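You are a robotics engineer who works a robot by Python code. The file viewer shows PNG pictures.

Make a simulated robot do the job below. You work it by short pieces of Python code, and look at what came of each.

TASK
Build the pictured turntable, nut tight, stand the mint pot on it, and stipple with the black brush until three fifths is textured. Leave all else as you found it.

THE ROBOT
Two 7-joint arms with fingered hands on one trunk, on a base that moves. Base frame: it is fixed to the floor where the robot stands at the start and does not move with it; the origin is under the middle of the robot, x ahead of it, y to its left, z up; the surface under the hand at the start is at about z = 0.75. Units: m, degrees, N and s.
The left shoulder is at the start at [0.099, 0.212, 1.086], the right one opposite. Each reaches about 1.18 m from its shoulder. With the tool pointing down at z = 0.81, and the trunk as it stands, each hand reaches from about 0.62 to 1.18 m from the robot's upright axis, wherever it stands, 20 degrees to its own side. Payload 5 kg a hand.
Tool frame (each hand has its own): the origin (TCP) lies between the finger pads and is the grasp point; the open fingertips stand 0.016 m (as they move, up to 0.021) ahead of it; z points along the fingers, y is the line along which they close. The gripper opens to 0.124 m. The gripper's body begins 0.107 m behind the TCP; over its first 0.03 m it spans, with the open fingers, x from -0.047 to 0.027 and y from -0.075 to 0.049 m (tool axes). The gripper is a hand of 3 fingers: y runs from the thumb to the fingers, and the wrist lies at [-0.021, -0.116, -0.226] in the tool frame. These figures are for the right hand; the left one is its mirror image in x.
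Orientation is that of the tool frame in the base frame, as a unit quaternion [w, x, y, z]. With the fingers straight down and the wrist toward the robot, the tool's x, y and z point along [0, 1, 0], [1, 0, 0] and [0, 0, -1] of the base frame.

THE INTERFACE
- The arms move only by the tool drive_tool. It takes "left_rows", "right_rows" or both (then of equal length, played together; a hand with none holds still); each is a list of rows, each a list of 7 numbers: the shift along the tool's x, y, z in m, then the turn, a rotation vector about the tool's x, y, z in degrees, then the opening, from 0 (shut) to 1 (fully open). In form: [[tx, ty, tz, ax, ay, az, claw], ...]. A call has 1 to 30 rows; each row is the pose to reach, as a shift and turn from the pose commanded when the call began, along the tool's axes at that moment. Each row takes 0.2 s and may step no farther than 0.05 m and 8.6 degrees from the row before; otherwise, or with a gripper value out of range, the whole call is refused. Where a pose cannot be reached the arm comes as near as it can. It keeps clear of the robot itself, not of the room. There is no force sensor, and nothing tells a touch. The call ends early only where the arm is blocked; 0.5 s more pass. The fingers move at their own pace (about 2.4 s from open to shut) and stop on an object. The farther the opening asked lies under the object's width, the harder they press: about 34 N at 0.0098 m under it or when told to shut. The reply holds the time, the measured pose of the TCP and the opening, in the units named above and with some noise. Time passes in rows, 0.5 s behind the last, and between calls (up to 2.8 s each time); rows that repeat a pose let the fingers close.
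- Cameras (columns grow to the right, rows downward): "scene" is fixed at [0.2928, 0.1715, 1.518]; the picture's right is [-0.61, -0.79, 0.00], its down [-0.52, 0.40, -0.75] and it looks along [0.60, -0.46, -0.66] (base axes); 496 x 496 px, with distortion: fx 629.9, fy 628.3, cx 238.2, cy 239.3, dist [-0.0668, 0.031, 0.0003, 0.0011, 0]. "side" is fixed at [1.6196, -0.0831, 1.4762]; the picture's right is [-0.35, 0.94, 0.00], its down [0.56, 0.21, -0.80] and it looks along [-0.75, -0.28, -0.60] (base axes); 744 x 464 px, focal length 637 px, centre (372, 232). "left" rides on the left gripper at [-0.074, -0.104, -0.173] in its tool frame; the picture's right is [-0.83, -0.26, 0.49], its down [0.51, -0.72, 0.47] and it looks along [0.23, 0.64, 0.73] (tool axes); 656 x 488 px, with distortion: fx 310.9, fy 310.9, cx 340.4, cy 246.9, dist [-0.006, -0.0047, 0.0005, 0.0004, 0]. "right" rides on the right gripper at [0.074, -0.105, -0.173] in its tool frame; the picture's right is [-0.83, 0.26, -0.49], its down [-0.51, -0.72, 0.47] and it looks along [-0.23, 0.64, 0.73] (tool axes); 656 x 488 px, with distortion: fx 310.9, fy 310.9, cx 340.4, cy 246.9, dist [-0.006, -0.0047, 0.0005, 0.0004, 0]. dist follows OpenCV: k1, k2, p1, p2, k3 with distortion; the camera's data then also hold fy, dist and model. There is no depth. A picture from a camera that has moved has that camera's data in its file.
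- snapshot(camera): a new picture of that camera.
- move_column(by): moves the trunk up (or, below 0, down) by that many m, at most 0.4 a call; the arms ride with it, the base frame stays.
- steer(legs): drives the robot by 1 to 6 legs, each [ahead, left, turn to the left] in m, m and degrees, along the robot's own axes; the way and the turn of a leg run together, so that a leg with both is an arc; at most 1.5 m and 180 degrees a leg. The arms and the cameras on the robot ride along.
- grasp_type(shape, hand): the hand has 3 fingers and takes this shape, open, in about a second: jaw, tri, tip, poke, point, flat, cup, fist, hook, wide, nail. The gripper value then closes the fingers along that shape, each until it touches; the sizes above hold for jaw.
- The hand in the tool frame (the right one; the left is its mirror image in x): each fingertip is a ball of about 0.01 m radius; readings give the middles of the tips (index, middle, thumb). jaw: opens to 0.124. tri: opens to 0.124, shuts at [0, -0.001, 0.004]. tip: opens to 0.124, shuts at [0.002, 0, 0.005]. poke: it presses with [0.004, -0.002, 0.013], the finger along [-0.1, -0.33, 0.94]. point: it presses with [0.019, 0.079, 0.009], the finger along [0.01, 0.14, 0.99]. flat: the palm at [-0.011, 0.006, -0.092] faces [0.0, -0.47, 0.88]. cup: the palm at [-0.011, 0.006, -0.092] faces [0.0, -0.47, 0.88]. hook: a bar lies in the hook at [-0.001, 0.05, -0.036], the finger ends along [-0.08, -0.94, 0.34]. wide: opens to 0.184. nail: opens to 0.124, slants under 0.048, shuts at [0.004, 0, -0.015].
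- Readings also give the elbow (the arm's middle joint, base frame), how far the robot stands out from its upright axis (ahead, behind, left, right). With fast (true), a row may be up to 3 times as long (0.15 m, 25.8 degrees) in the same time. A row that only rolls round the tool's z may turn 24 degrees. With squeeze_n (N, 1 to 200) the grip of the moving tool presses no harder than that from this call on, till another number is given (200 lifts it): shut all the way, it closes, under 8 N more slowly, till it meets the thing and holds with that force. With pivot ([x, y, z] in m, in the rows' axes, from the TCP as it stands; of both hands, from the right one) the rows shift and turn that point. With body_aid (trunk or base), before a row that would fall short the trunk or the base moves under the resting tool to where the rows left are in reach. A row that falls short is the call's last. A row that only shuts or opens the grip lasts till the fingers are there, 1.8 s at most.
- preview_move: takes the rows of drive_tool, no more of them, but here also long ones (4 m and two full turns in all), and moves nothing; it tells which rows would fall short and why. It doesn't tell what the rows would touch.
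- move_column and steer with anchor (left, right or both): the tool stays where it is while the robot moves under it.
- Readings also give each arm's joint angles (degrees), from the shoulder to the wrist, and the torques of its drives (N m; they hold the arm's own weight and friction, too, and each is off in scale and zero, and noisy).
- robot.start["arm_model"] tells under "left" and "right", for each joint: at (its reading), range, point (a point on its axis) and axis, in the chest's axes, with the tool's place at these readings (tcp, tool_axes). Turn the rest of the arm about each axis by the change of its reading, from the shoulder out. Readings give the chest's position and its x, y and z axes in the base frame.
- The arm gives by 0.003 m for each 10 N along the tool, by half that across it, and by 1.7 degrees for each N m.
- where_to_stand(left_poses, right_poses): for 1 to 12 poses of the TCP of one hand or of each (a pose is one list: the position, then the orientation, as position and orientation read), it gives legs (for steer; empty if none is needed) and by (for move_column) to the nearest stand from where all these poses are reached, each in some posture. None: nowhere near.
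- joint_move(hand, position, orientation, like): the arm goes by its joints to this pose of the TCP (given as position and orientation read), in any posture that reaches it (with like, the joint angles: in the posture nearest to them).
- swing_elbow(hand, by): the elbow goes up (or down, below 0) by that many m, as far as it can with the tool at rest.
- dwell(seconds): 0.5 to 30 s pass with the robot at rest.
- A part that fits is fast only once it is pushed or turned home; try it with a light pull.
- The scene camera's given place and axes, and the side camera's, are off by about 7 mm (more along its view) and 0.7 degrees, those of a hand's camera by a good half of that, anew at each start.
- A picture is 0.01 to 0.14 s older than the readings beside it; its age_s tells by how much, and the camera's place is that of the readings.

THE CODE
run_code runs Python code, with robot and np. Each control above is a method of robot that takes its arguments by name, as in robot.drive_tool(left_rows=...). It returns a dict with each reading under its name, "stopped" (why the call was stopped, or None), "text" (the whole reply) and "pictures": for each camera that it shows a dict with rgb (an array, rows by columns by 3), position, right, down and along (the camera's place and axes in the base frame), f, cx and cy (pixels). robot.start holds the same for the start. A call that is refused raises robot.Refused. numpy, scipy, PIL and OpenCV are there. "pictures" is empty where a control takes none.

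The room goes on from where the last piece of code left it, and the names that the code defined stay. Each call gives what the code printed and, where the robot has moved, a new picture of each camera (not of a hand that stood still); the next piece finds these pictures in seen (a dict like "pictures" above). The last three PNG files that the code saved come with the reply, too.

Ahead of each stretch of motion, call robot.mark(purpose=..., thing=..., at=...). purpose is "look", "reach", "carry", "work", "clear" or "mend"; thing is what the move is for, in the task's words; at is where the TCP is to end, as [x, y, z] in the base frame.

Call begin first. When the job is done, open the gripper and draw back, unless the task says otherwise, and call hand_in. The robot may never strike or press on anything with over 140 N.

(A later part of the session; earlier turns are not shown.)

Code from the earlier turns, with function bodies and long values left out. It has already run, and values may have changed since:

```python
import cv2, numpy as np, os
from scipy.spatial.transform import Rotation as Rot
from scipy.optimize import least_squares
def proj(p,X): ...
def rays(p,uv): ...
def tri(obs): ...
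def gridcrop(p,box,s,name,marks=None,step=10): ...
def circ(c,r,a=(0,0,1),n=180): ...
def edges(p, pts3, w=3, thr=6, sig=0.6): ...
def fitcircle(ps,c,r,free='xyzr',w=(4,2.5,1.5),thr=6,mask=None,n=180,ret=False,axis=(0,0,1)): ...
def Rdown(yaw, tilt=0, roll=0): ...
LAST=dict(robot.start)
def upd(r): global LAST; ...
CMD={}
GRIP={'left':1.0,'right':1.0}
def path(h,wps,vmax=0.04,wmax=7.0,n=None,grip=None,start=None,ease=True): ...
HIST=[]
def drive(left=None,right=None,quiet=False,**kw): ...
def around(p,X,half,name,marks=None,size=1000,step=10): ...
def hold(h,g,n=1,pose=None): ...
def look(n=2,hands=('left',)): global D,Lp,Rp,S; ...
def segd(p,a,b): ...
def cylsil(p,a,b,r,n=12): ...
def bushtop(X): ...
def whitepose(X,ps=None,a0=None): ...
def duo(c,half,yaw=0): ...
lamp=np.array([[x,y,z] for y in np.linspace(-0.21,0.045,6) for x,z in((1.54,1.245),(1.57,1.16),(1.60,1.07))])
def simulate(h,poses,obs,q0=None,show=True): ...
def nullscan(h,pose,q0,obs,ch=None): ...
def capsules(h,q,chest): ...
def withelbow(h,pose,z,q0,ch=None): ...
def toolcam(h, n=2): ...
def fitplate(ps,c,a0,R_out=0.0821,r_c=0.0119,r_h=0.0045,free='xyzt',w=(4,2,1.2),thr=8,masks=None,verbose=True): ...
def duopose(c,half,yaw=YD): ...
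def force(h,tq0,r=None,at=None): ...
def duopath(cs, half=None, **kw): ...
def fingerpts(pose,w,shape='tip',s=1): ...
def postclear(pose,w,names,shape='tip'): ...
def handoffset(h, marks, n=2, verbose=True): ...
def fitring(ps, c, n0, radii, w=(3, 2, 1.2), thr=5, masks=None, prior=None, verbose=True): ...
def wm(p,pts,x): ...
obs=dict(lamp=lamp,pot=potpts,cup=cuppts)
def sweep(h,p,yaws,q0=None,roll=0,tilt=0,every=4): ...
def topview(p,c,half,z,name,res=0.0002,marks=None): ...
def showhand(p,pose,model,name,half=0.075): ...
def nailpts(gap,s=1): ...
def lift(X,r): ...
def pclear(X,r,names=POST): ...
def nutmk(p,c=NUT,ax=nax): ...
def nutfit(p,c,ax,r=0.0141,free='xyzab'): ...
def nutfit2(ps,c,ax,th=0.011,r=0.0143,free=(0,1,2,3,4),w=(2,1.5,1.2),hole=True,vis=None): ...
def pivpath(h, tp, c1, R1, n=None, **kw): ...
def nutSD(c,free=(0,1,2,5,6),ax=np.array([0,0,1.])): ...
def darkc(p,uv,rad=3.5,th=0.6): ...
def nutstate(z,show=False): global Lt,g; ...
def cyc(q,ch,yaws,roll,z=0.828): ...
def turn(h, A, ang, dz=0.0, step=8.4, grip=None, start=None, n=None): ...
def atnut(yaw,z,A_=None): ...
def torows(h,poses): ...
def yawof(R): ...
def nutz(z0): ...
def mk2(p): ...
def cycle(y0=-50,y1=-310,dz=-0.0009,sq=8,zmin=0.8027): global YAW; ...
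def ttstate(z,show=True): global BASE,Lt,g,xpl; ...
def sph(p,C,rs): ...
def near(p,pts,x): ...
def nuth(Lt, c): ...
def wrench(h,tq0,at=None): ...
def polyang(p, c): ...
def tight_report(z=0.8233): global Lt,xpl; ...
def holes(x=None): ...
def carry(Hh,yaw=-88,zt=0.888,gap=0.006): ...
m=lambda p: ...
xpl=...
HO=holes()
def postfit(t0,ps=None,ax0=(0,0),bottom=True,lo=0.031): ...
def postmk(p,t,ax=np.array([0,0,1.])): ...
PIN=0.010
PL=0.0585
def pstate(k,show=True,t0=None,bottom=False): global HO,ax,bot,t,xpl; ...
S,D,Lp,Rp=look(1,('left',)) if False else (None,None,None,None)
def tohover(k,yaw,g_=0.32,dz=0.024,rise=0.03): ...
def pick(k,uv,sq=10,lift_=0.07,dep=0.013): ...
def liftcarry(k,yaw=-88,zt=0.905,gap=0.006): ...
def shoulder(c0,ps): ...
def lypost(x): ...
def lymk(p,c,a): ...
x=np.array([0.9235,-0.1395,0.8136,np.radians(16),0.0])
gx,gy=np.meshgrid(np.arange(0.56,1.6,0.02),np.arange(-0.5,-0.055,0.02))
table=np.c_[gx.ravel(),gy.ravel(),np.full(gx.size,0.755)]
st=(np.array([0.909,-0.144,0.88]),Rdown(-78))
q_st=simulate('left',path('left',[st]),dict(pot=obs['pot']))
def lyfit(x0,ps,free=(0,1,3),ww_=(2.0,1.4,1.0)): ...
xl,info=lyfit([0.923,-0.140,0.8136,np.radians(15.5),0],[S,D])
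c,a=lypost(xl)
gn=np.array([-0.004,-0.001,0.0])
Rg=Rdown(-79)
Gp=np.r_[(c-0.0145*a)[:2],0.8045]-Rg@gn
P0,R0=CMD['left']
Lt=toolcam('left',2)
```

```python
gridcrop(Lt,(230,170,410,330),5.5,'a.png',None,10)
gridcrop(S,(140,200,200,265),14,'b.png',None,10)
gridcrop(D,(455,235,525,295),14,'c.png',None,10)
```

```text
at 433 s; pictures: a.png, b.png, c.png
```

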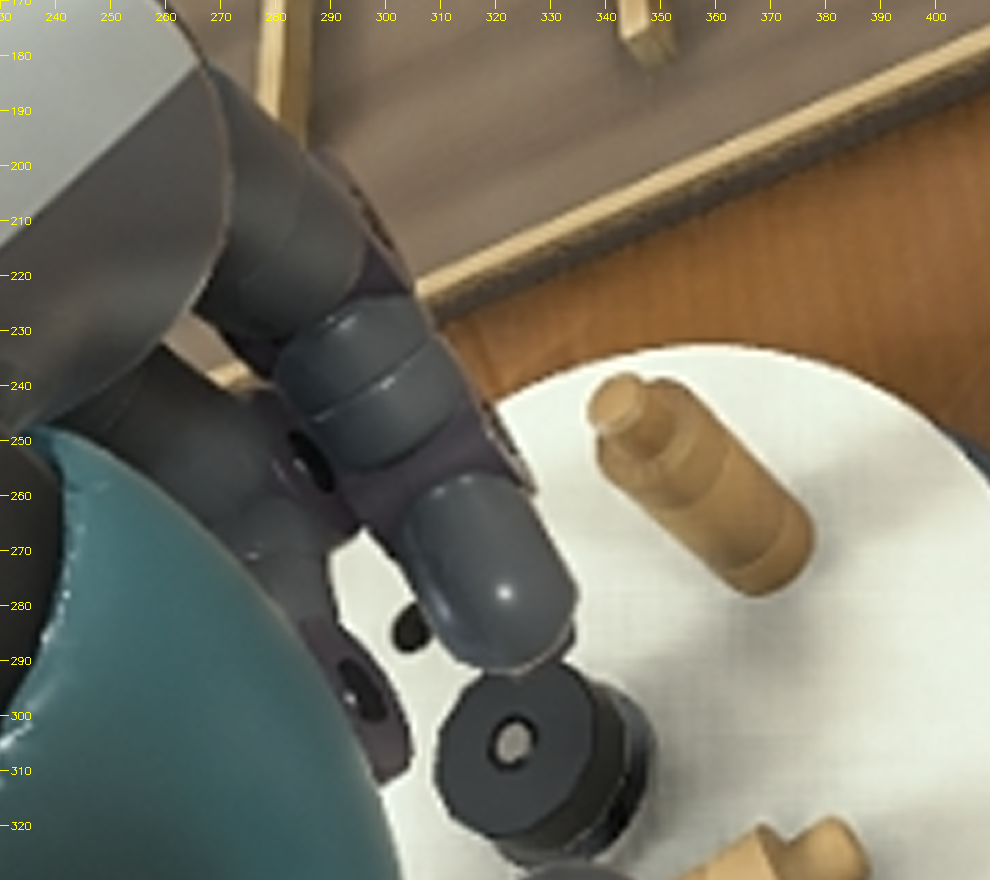

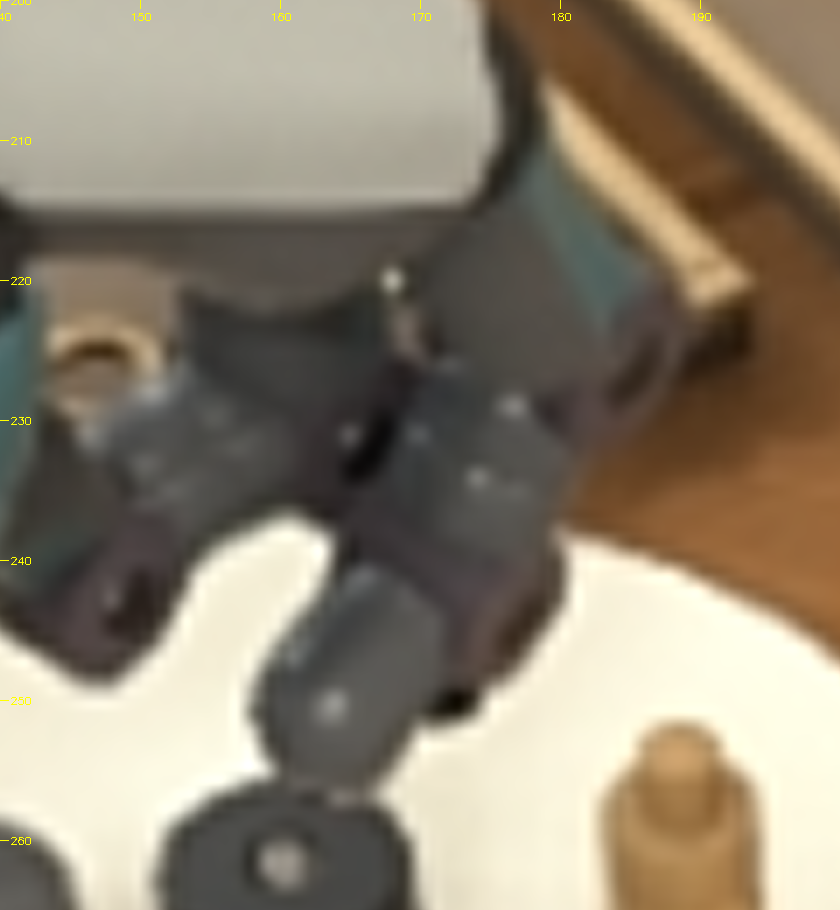

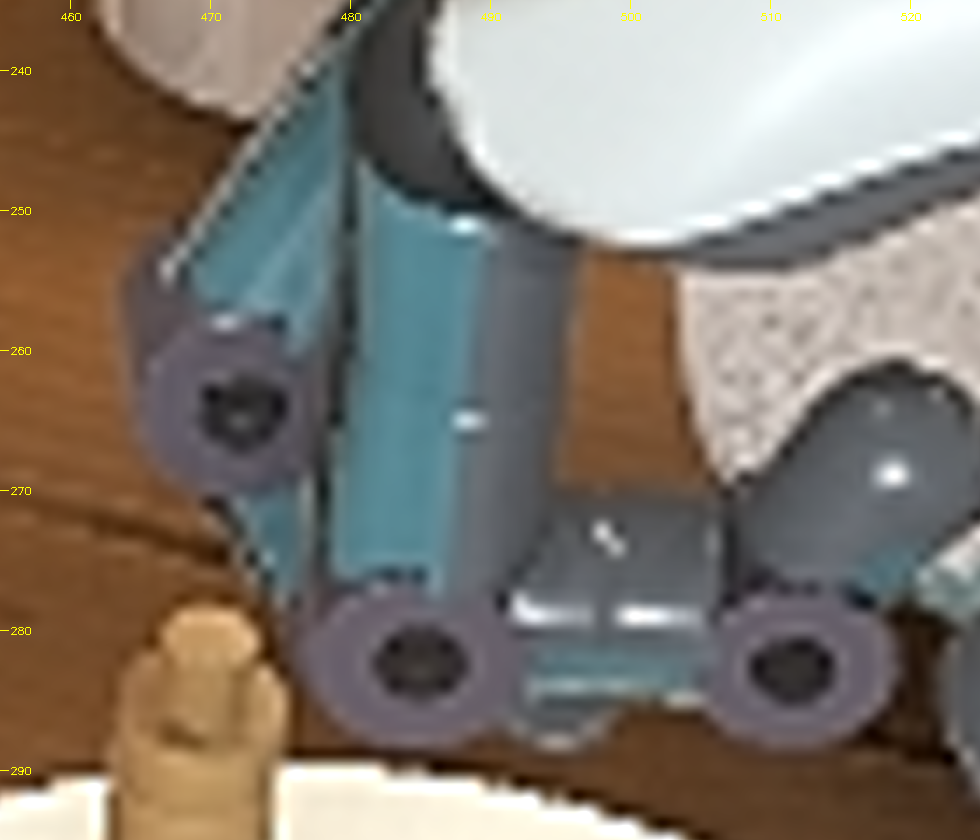

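```python
P0,R0=CMD['left']
def onplane_t(p,uv,xt):
    d=rays(p,np.array([uv],float))[0];o=R0.T@(p['position']-P0);dd=R0.T@d;return o+dd*(xt-o[0])/dd[0]
for xt in (0.008,0.011,0.014): print('PIP +x hub',onplane_t(D,(472.3,264.3),xt).round(4))
for nm,obs_ in dict(PIP=[(S,(185.3,226.2)),(Lt,(298,210))],DIP=[(S,(177,245.2)),(Lt,(321,249))],midPIP=[(S,(166.5,232)),(Lt,(286.5,253.5))],midDIP=[(S,(149.5,243.3)),(Lt,(295.5,295))]).items():
    X,res=tri(obs_);print(nm,(R0.T@(X-P0)).round(4),res)
print(R0.T@(tri([(S,(163.7,250.5)),(Lt,(320,278))])[0]-P0))
print(onplane_t(D,(495,288.5),-0.004),onplane_t(D,(527.5,293),-0.003),onplane_t(D,(522.3,285),-0.003))
print(onplane_t(D,(485,282.3),0.028),onplane_t(D,(511.5,282.7),0.028))
```

```text
PIP +x hub [ 0.008   0.0578 -0.0503]
PIP +x hub [ 0.011   0.0579 -0.0527]
PIP +x hub [ 0.014   0.058  -0.0551]
PIP [-0.016   0.0593 -0.0467] [array([0.1, 0.6]), array([-1.3, -0.6])]
DIP [-0.0132  0.0423 -0.0191] [array([ 0. , -0.1]), array([0.2, 0.2])]
midPIP [ 0.0036  0.0379 -0.0382] [array([0. , 0.2]), array([-0.3, -0.2])]
midDIP [ 0.0003  0.0008 -0.0422] [array([ 0., -0.]), array([0., 0.])]
[-0.0063  0.0211 -0.0182]
[-0.004   0.0214  0.    ] [-0.003  -0.0247  0.0011] [-0.003  -0.0156 -0.0129]
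[ 0.028   0.0385 -0.0371] [ 0.028   0.0032 -0.0414]
at 433 s; pictures: none, as the robot has not moved
```

```python
xpl,_=fitplate([S,D],xpl[:3],np.degrees(xpl[3]),r_c=0,r_h=0.0053,free='xyzt',w=(3,2,1.2),verbose=False,masks=lambda p,P_,j,x:np.full(len(P_),j==0 or (j-1) in (0,3)));HO=holes();print(xpl,HO)
xp1,e,_=shoulder(HO[2],[S,D]);print(xp1)
nutc,info=fitcircle([S,D],np.array([0.942,-0.1755,0.8233]),0.0148,'xy',w=(2,1.2),thr=4);print(nutc,info)
def cyld(P_,c,r,z0,z1):
    dr=np.hypot(P_[:,0]-c[0],P_[:,1]-c[1])-r;dz=np.maximum(z0-P_[:,2],P_[:,2]-z1);return np.where((dr>0)&(dz>0),np.hypot(dr,dz),np.maximum(dr,dz))
ch=np.vstack([np.linspace((-0.004,0.0238,-0.0135),(-0.0035,0.042,-0.019),8),np.linspace((-0.0035,0.042,-0.019),(-0.005,0.059,-0.047),10)])
xl,info=lyfit(xl,[S,D]);c,a=lypost(xl);print(c,np.degrees(xl[3]),info)
for yaw in (-79,-75,-72,-69):
  for off in (0.012,0.0145,0.017):
    R=Rdown(yaw);G=np.r_[(c-off*a)[:2],0.8055]-R@np.array([-0.0035,-0.0005,0]);P_=G+ch@R.T
    print(yaw,off,'nut %.1f'%(1e3*(cyld(P_,nutc,0.0152,0.8,0.8233).min()-0.0105)),'P1 %.1f'%(1e3*(min(cyld(P_,xp1,0.0087,0.8,0.843).min(),cyld(P_,xp1,0.0047,0.8,0.8535).min())-0.011)))
```

```text
[ 0.9425 -0.1748  0.8051  0.6402  0.      0.    ] [array([ 0.9826, -0.1449,  0.8051]), array([ 0.9127, -0.1347,  0.8051]), array([ 0.9024, -0.2047,  0.8051]), array([ 0.9724, -0.2149,  0.8051])]
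[ 0.9027 -0.205   0.805   0.009 ]
[ 0.9415 -0.1754  0.8233  0.0148] (320, 0.23)
[ 0.9217 -0.1394  0.8136] 16.49735134611577 (89, 0.3)
-79 0.012 nut -1.0 P1 -0.7
-79 0.0145 nut 1.5 P1 -3.0
-79 0.017 nut 4.0 P1 -5.4
-75 0.012 nut -3.8 P1 3.0
-75 0.0145 nut -1.3 P1 0.6
-75 0.017 nut 1.2 P1 -1.9
-72 0.012 nut -5.9 P1 5.8
-72 0.0145 nut -3.4 P1 3.4
-72 0.017 nut -0.9 P1 0.9
-69 0.012 nut -7.9 P1 8.6
-69 0.0145 nut -5.5 P1 6.1
-69 0.017 nut -3.0 P1 3.7
at 433 s; pictures: none, as the robot has not moved
```

```python
c=np.array([0.9219,-0.140,0.8136]);a=np.array([np.cos(np.radians(15.5)),np.sin(np.radians(15.5)),0])
Rg=Rdown(-76.5);Gp=np.r_[(c-0.015*a)[:2],0.8052]-Rg@np.array([-0.0038,-0.0005,0])+(0.0004,0,0);print(Gp)
tq0=np.array(LAST['left_joint torques'])
drive(left=path('left',[(np.r_[Gp[:2],0.845],Rg),(Gp,Rg)],vmax=0.012,grip=0.215))
print('F',force('left',tq0).round(1),LAST['left_fingertips'])
look(2,());Lt=toolcam('left',2)
around(S,Gp+(0,-0.02,0.02),0.06,'a.png');around(D,Gp+(0,-0.02,0.02),0.06,'b.png');around(Lt,Gp+(0,-0.01,0.01),0.06,'c.png',lymk(Lt,c,a))
```

```text
[ 0.9117 -0.1436  0.8052]
left: cmd [ 0.9117 -0.1436  0.8052] meas-cmd mm [-2.2 -0.3  0.2] rot [0.2 0.  0.1] w 0.0263 elbow [1.26 0.2  0.89]
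F [0.  2.5 2.7] [[-0.004, 0.0236, -0.0145], [0.0131, -0.0043, -0.056], [-0.0034, -0.0247, -0.0165]]
a.png org (125, 243) s 13.0
b.png org (453, 272) s 12.3
c.png org (235, 227) s 5.5
at 435 s; pictures: scene, left, side, a.png, b.png, c.png
```

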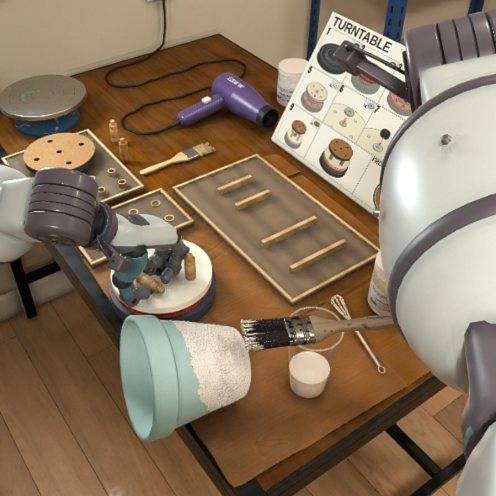

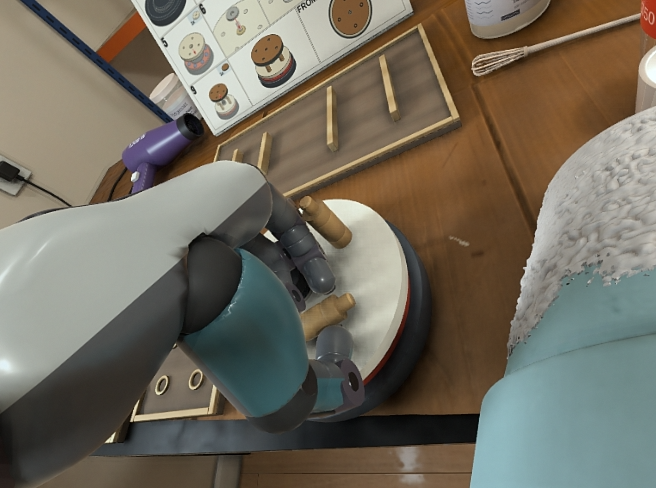

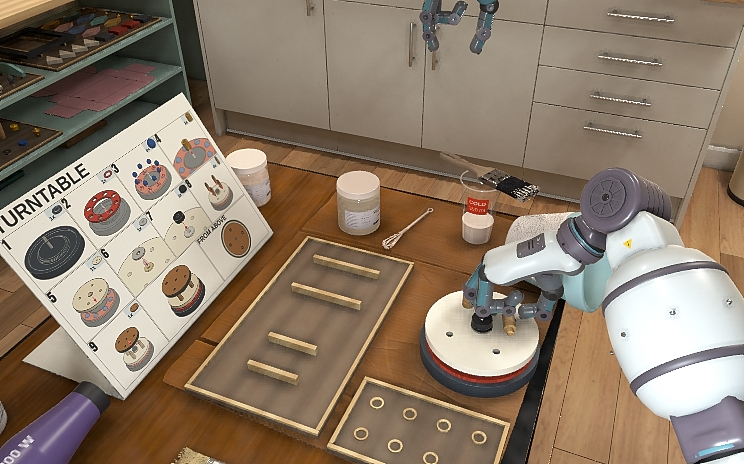

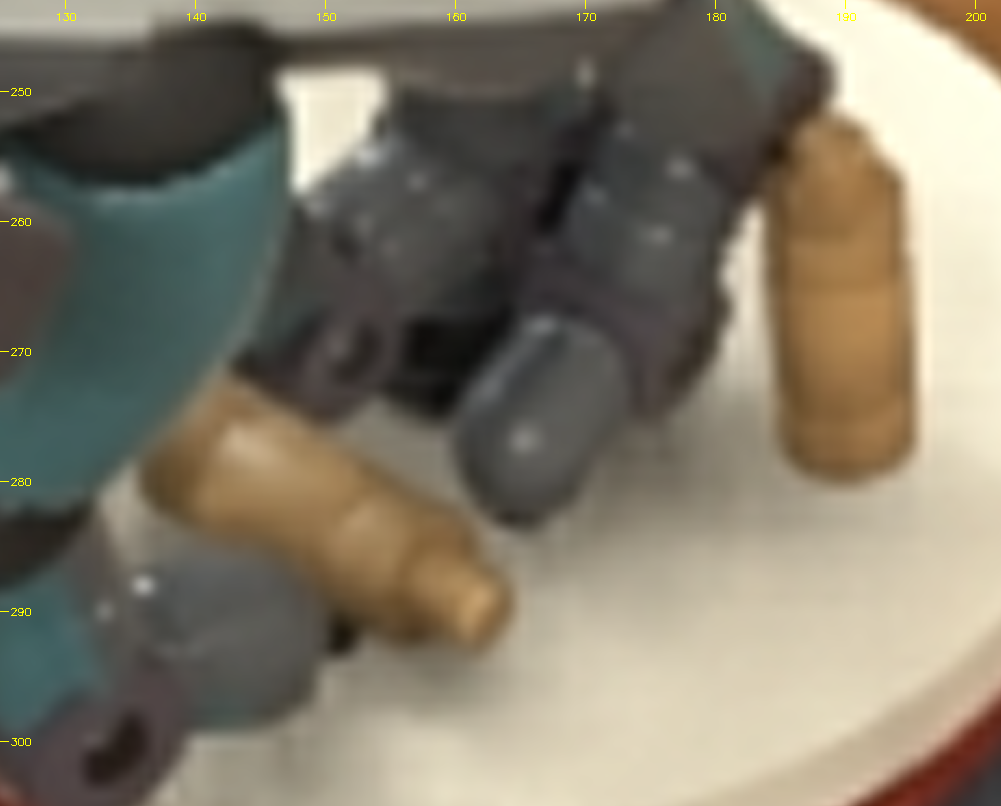

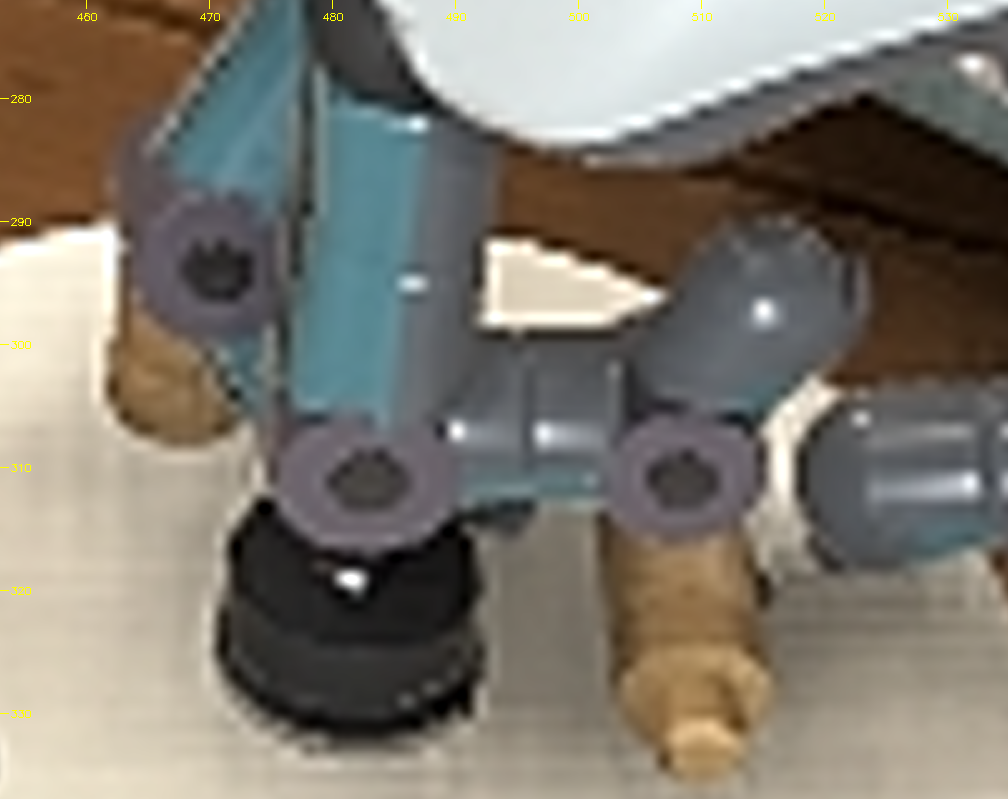

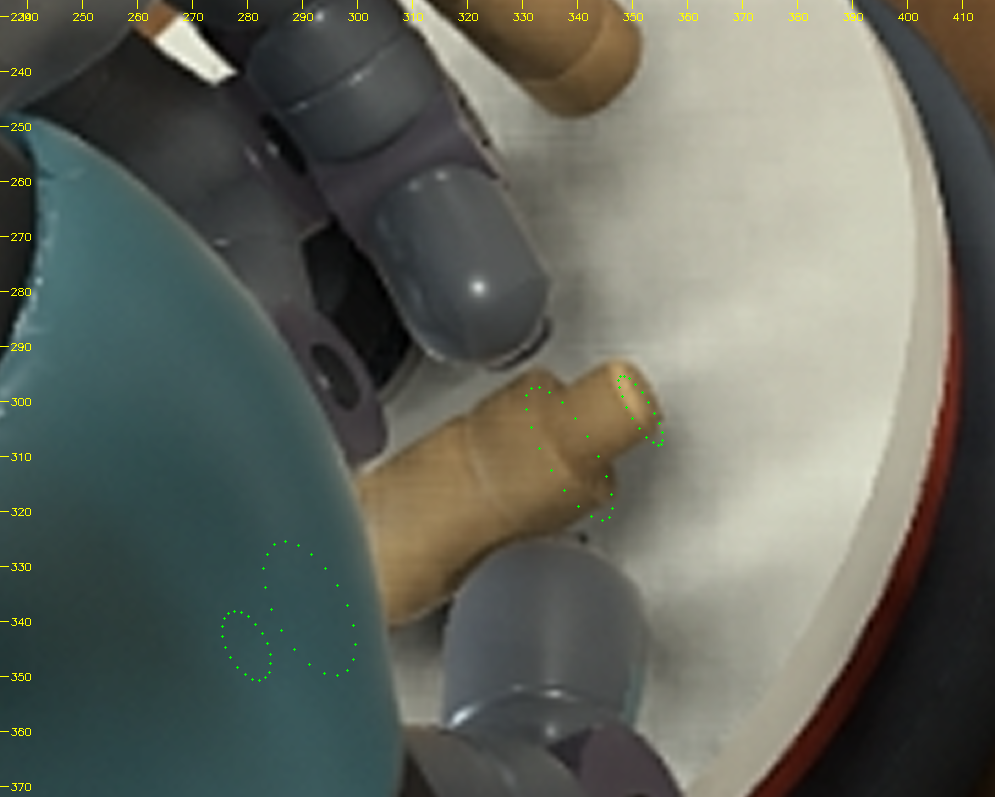

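```python
drive(left=hold('left',0.0,1),squeeze_n=5);print(LAST['left_fingertips'])
Lt=toolcam('left',2);around(Lt,Gp+(0,0,0.01),0.045,'a.png',lymk(Lt,c,a))
look(2,());around(S,Gp+(0,-0.01,0.015),0.05,'b.png',lymk(S,c,a))
```

```text
left: cmd [ 0.9117 -0.1436  0.8052] meas-cmd mm [-2.  -0.3  0.5] rot [0.1 0.  0.1] w 0.0109 elbow [1.26 0.2  0.89]
[[-0.0061, 0.0137, -0.0155], [0.0129, -0.0043, -0.0647], [-0.0029, -0.0183, -0.0172]]
a.png org (256, 257) s 7.2
b.png org (126, 253) s 15.6
at 437 s; pictures: scene, left, side, a.png, b.png
```

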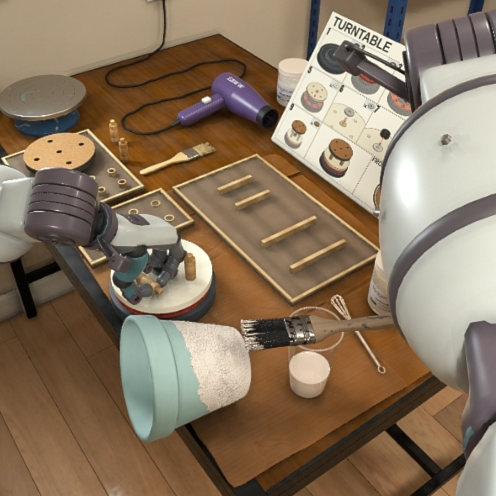

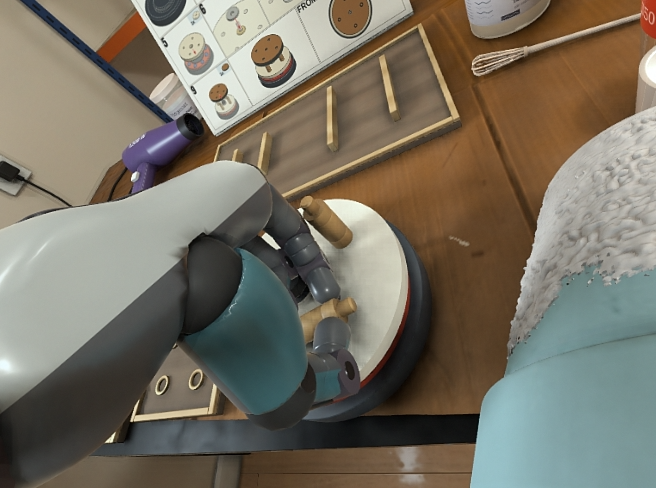

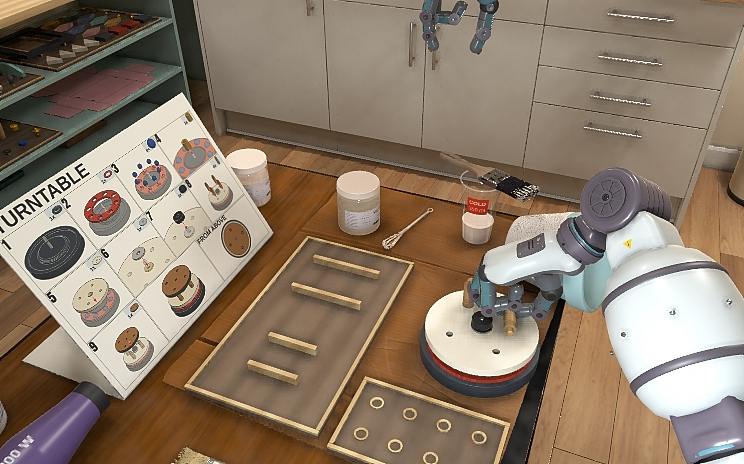

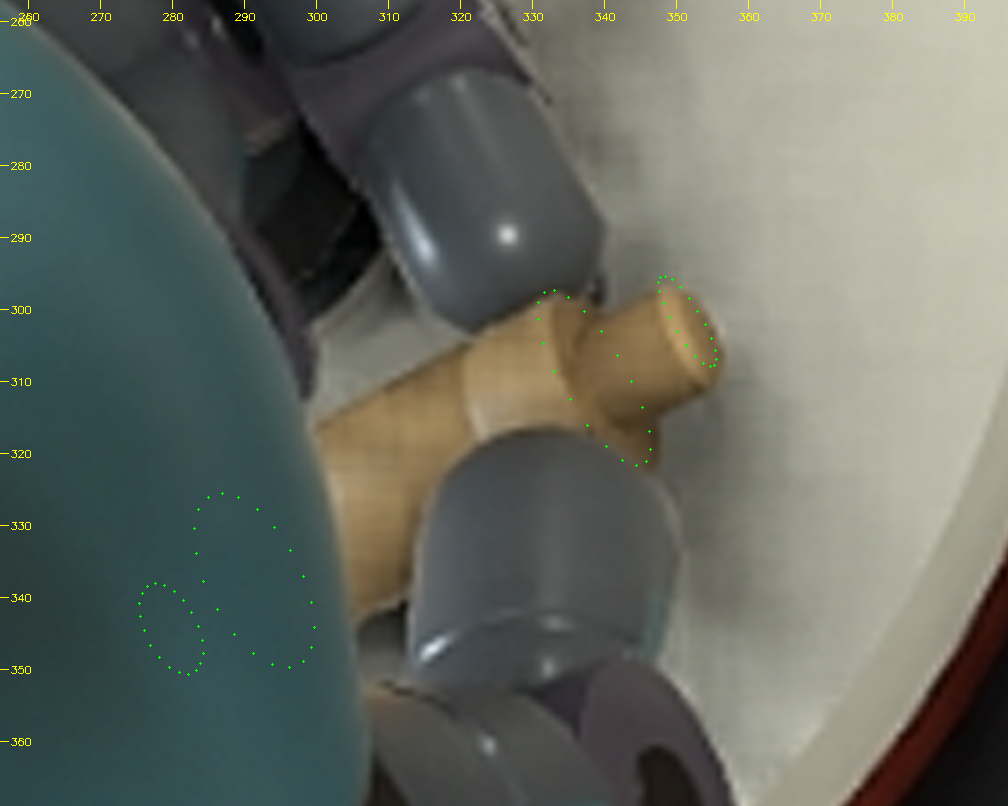

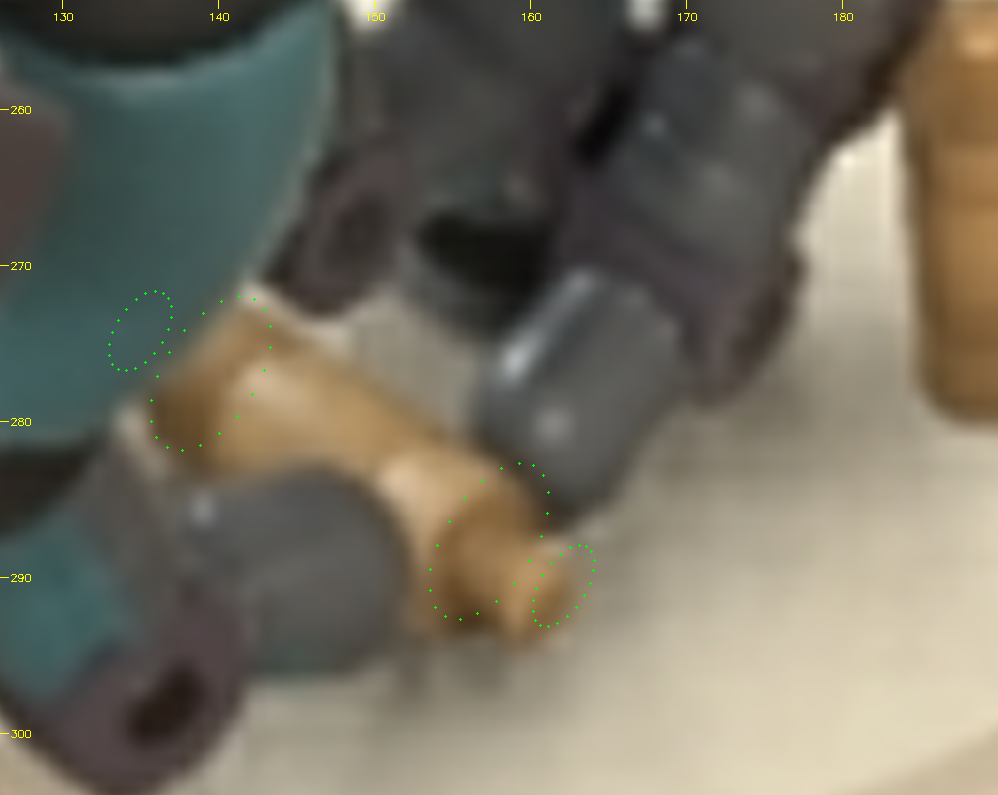

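```python
drive(left=[(Gp+(0,0,z),Rg,0.0) for z in (0.002,0.005,0.010)]);print(LAST['left_fingertips'])
Lt=toolcam('left',2);look(3,())
x0=np.r_[c+(0,0.002,0.009),np.radians(9),0];xl,info=lyfit(x0,[S,D],free=(0,1,2,3,4),ww_=(2.5,2,1.4,1));c2,a2=lypost(xl);print(c2,np.degrees(xl[3:]),info)
around(Lt,c2,0.045,'a.png',lymk(Lt,c2,a2));around(S,c2,0.05,'b.png',lymk(S,c2,a2));around(D,c2,0.05,'c.png',lymk(D,c2,a2))
```

```text
left: cmd [ 0.9117 -0.1436  0.8152] meas-cmd mm [ 0.7  0.2 -0.1] rot [0.1 0.  0.1] w 0.0108 elbow [1.25 0.2  0.89]
[[-0.0061, 0.0137, -0.0155], [0.0129, -0.0027, -0.069], [-0.0029, -0.0183, -0.0172]]
[ 0.9205 -0.1387  0.824 ] [13.5784 -2.9163] (73, 0.2)
a.png org (246, 269) s 7.2
b.png org (115, 252) s 15.6
c.png org (475, 286) s 14.5
at 438 s; pictures: scene, left, side, a.png, b.png, c.png
```

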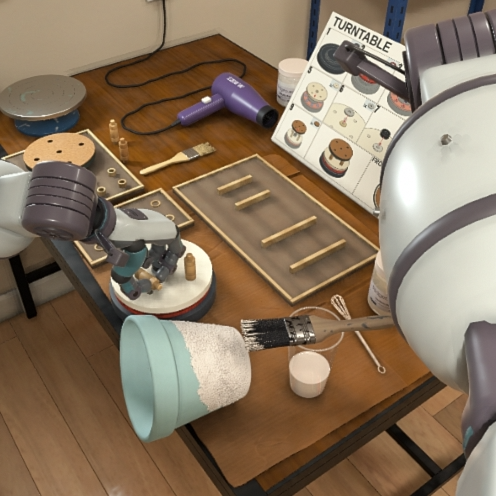

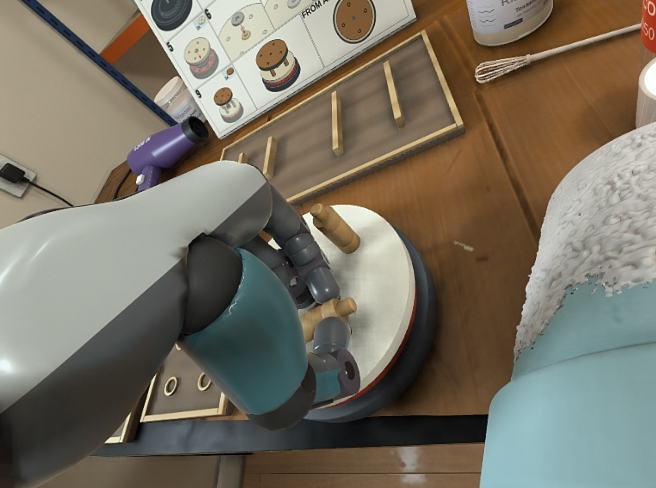

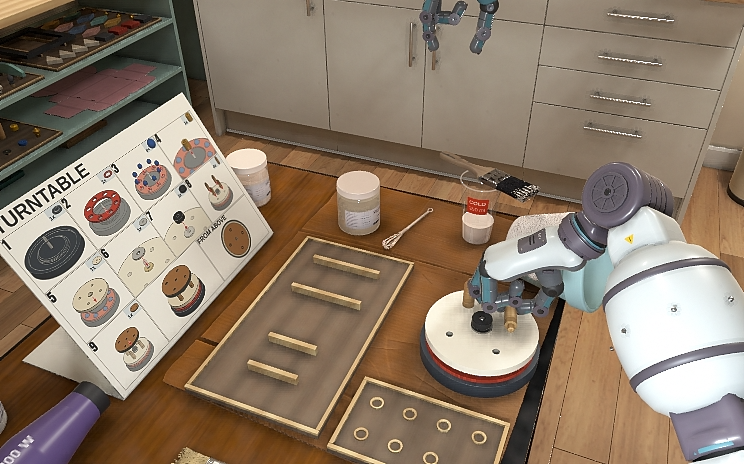

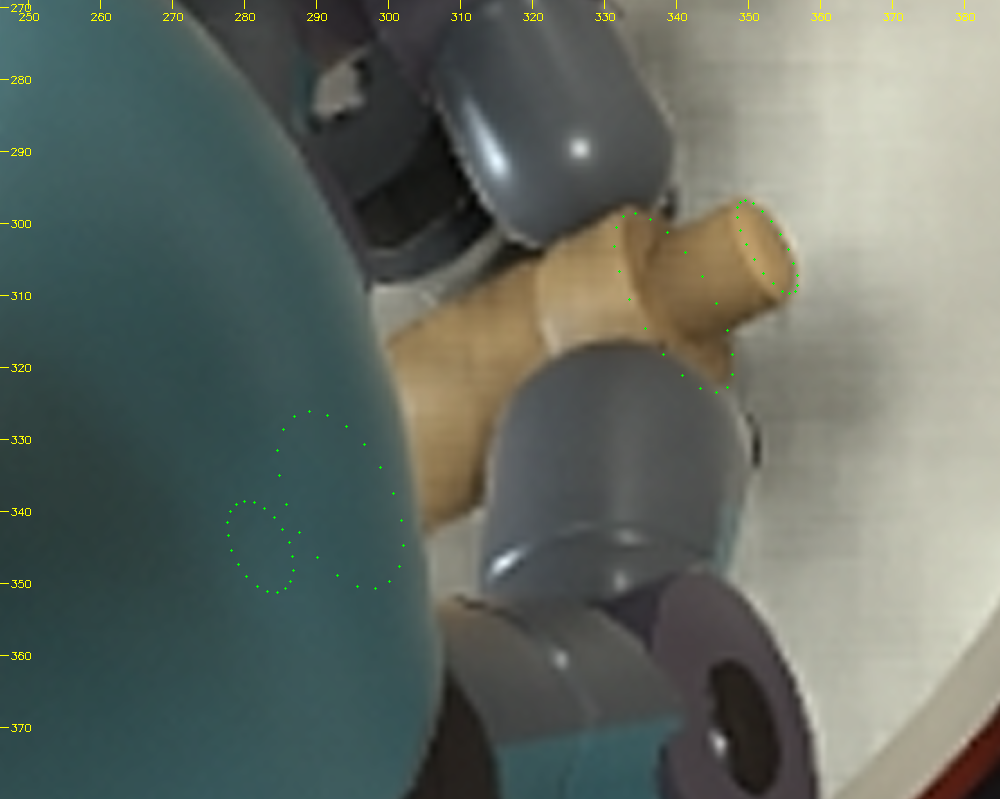

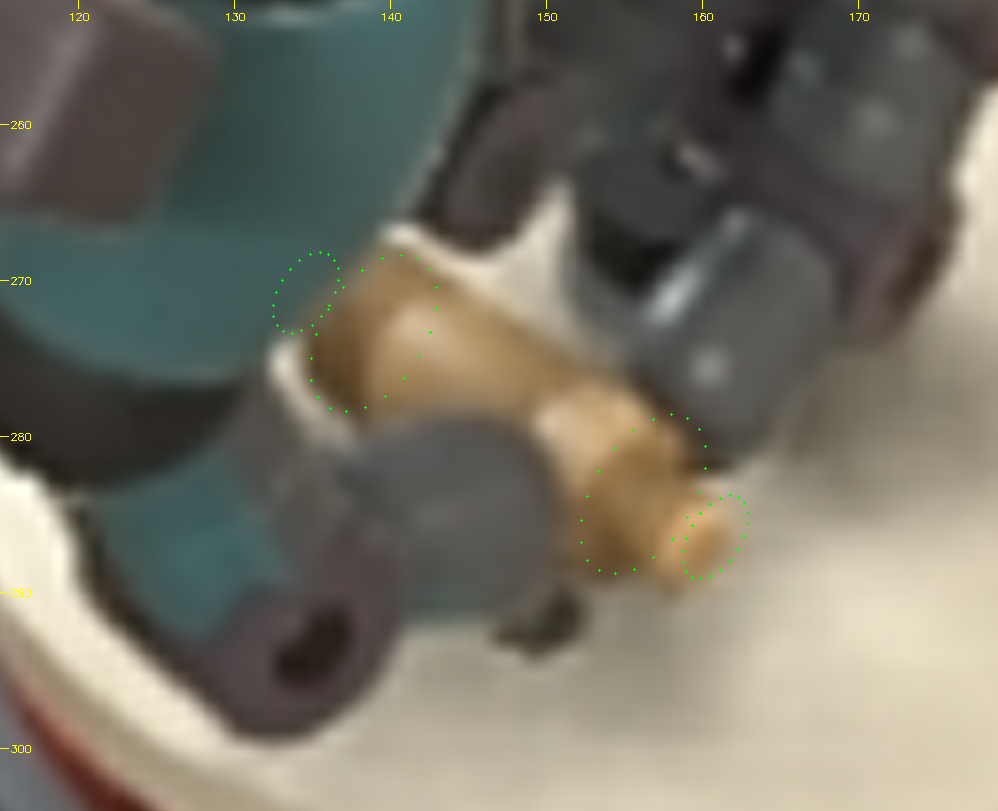

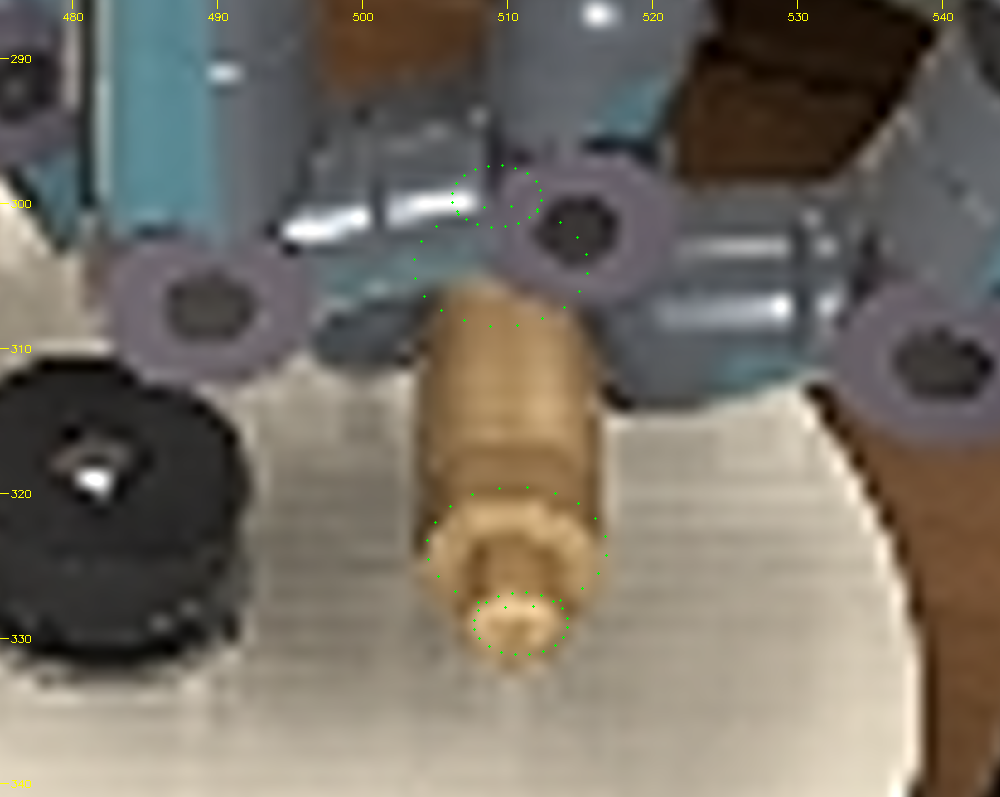

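```python
P0,R0=CMD['left'];c2=np.array([0.922,-0.1385,0.8238]);a2=np.array([np.cos(np.radians(9.5)),np.sin(np.radians(9.5)),0])
c_t=R0.T@(c2-P0);a_t=R0.T@a2;print(c_t,a_t)
def upright(R,a_t):
    a=R@a_t;v=np.cross(a,[0,0,-1.]);return Rot.from_rotvec(v/np.linalg.norm(v)*np.arcsin(np.linalg.norm(v))).as_matrix()@R
Rf=upright(Rdown(-58,0,-90),a_t);Tf=HO[0]+(0,0,0.009+PL/2)-Rf@c_t;print(Tf)
ps=[(P0+(0,0,z),R0,0.0) for z in (0.008,0.018)]
ps+=path('left',[(P0+(0.002,0,0.04),R0),((0.945,-0.143,0.878),Rdown(-68,0,-42)),(Tf+(0,0,0.016),Rf),(Tf,Rf)],vmax=0.02,wmax=6,start=(ps[-1][0],R0),grip=0.0)
simulate('left',ps,dict(pot=obs['pot'],table=table,lamp=lamp))
for p,R,g in ps[::2]: print(p.round(3),(p+R@(c_t+a_t*PL/2)).round(3))
r=robot.preview_move(left_rows=torows('left',ps[:30]));print(len(ps),r['text'][:600])
```

```text
[ 0.0112 -0.0026 -0.0086] [0.9976 0.0698 0.    ]
[ 0.9771 -0.1523  0.8544]
left q [  5.  27. -11. 116.  25.  -4.  89.] err 0.0001 elbow [1.25 0.48 0.86] xmax 1.32 {'pot': 0.059, 'table': 0.048, 'lamp': 0.313}
[ 0.912 -0.144  0.823] [ 0.951 -0.134  0.832]
[ 0.912 -0.144  0.841] [ 0.951 -0.134  0.849]
[ 0.917 -0.144  0.862] [ 0.957 -0.133  0.866]
[ 0.925 -0.143  0.871] [ 0.964 -0.131  0.867]
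[ 0.934 -0.143  0.876] [ 0.971 -0.13   0.864]
[ 0.943 -0.143  0.878] [ 0.977 -0.129  0.859]
[ 0.951 -0.144  0.878] [ 0.981 -0.13   0.852]
[ 0.961 -0.146  0.877] [ 0.985 -0.133  0.846]
[ 0.97  -0.149  0.876] [ 0.987 -0.138  0.84 ]
[ 0.976 -0.152  0.873] [ 0.986 -0.143  0.834]
[ 0.977 -0.152  0.86 ] [ 0.983 -0.145  0.82 ]
22 every row is in reach
left fingertips at the last pose, as now bent (base frame): [[0.997, -0.157, 0.859], [1.033, -0.112, 0.842], [0.981, -0.128, 0.858]]
at 438 s; pictures: scene, side
```

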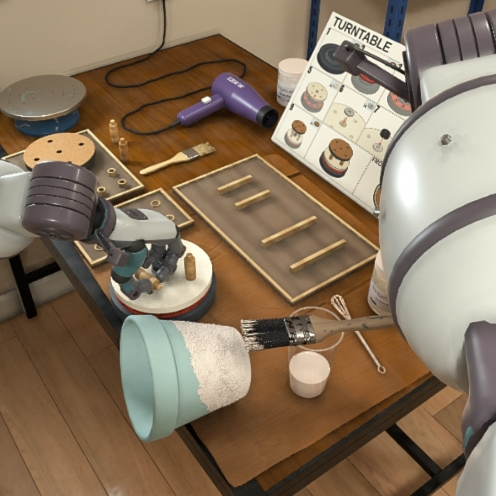

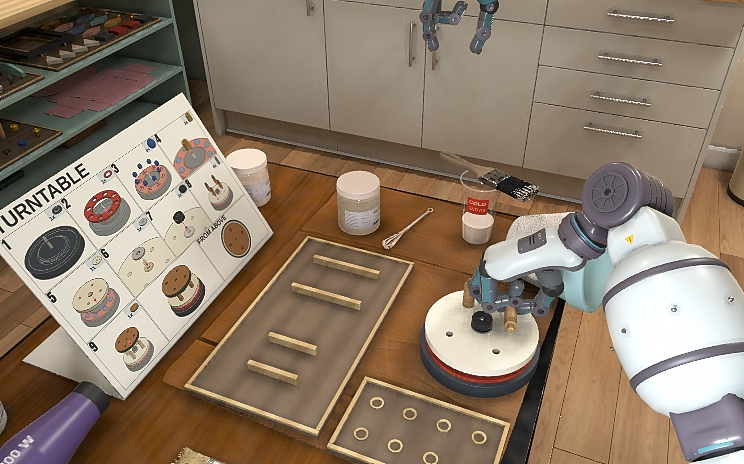

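```python
robot.mark(purpose="mend",thing="wooden post",at=[float(Tf[0]),float(Tf[1]),float(Tf[2]-0.018)])
drive(left=ps);print(LAST['left_fingertips'],LAST['left_joint angles'])
look(3,('right',));Lt=toolcam('left',2);P0,R0=CMD['left'];c2=P0+R0@c_t;a2=R0@a_t
m=lambda p:np.vstack([lymk(p,c2,a2),proj(p,circ(HO[0],0.0053,n=20))])
around(S,c2,0.05,'a.png',m(S));around(D,c2,0.05,'b.png',m(D));around(Lt,c2,0.06,'c.png',m(Lt))
```

```text
left: cmd [ 0.9771 -0.1523  0.8544] meas-cmd mm [-1.6 -1.5  0.3] rot [-0.  -0.1 -0.1] w 0.0109 elbow [1.25 0.49 0.86]
[[-0.0061, 0.0137, -0.0155], [0.0129, -0.0027, -0.069], [-0.0025, -0.0172, -0.0166]] [4.8, 26.3, -11.1, 116.4, 24.9, -4.0, 89.0]
a.png org (98, 221) s 16.0
b.png org (461, 303) s 13.7
c.png org (221, 251) s 5.4
at 443 s; pictures: scene, left, side, a.png, b.png, c.png
```

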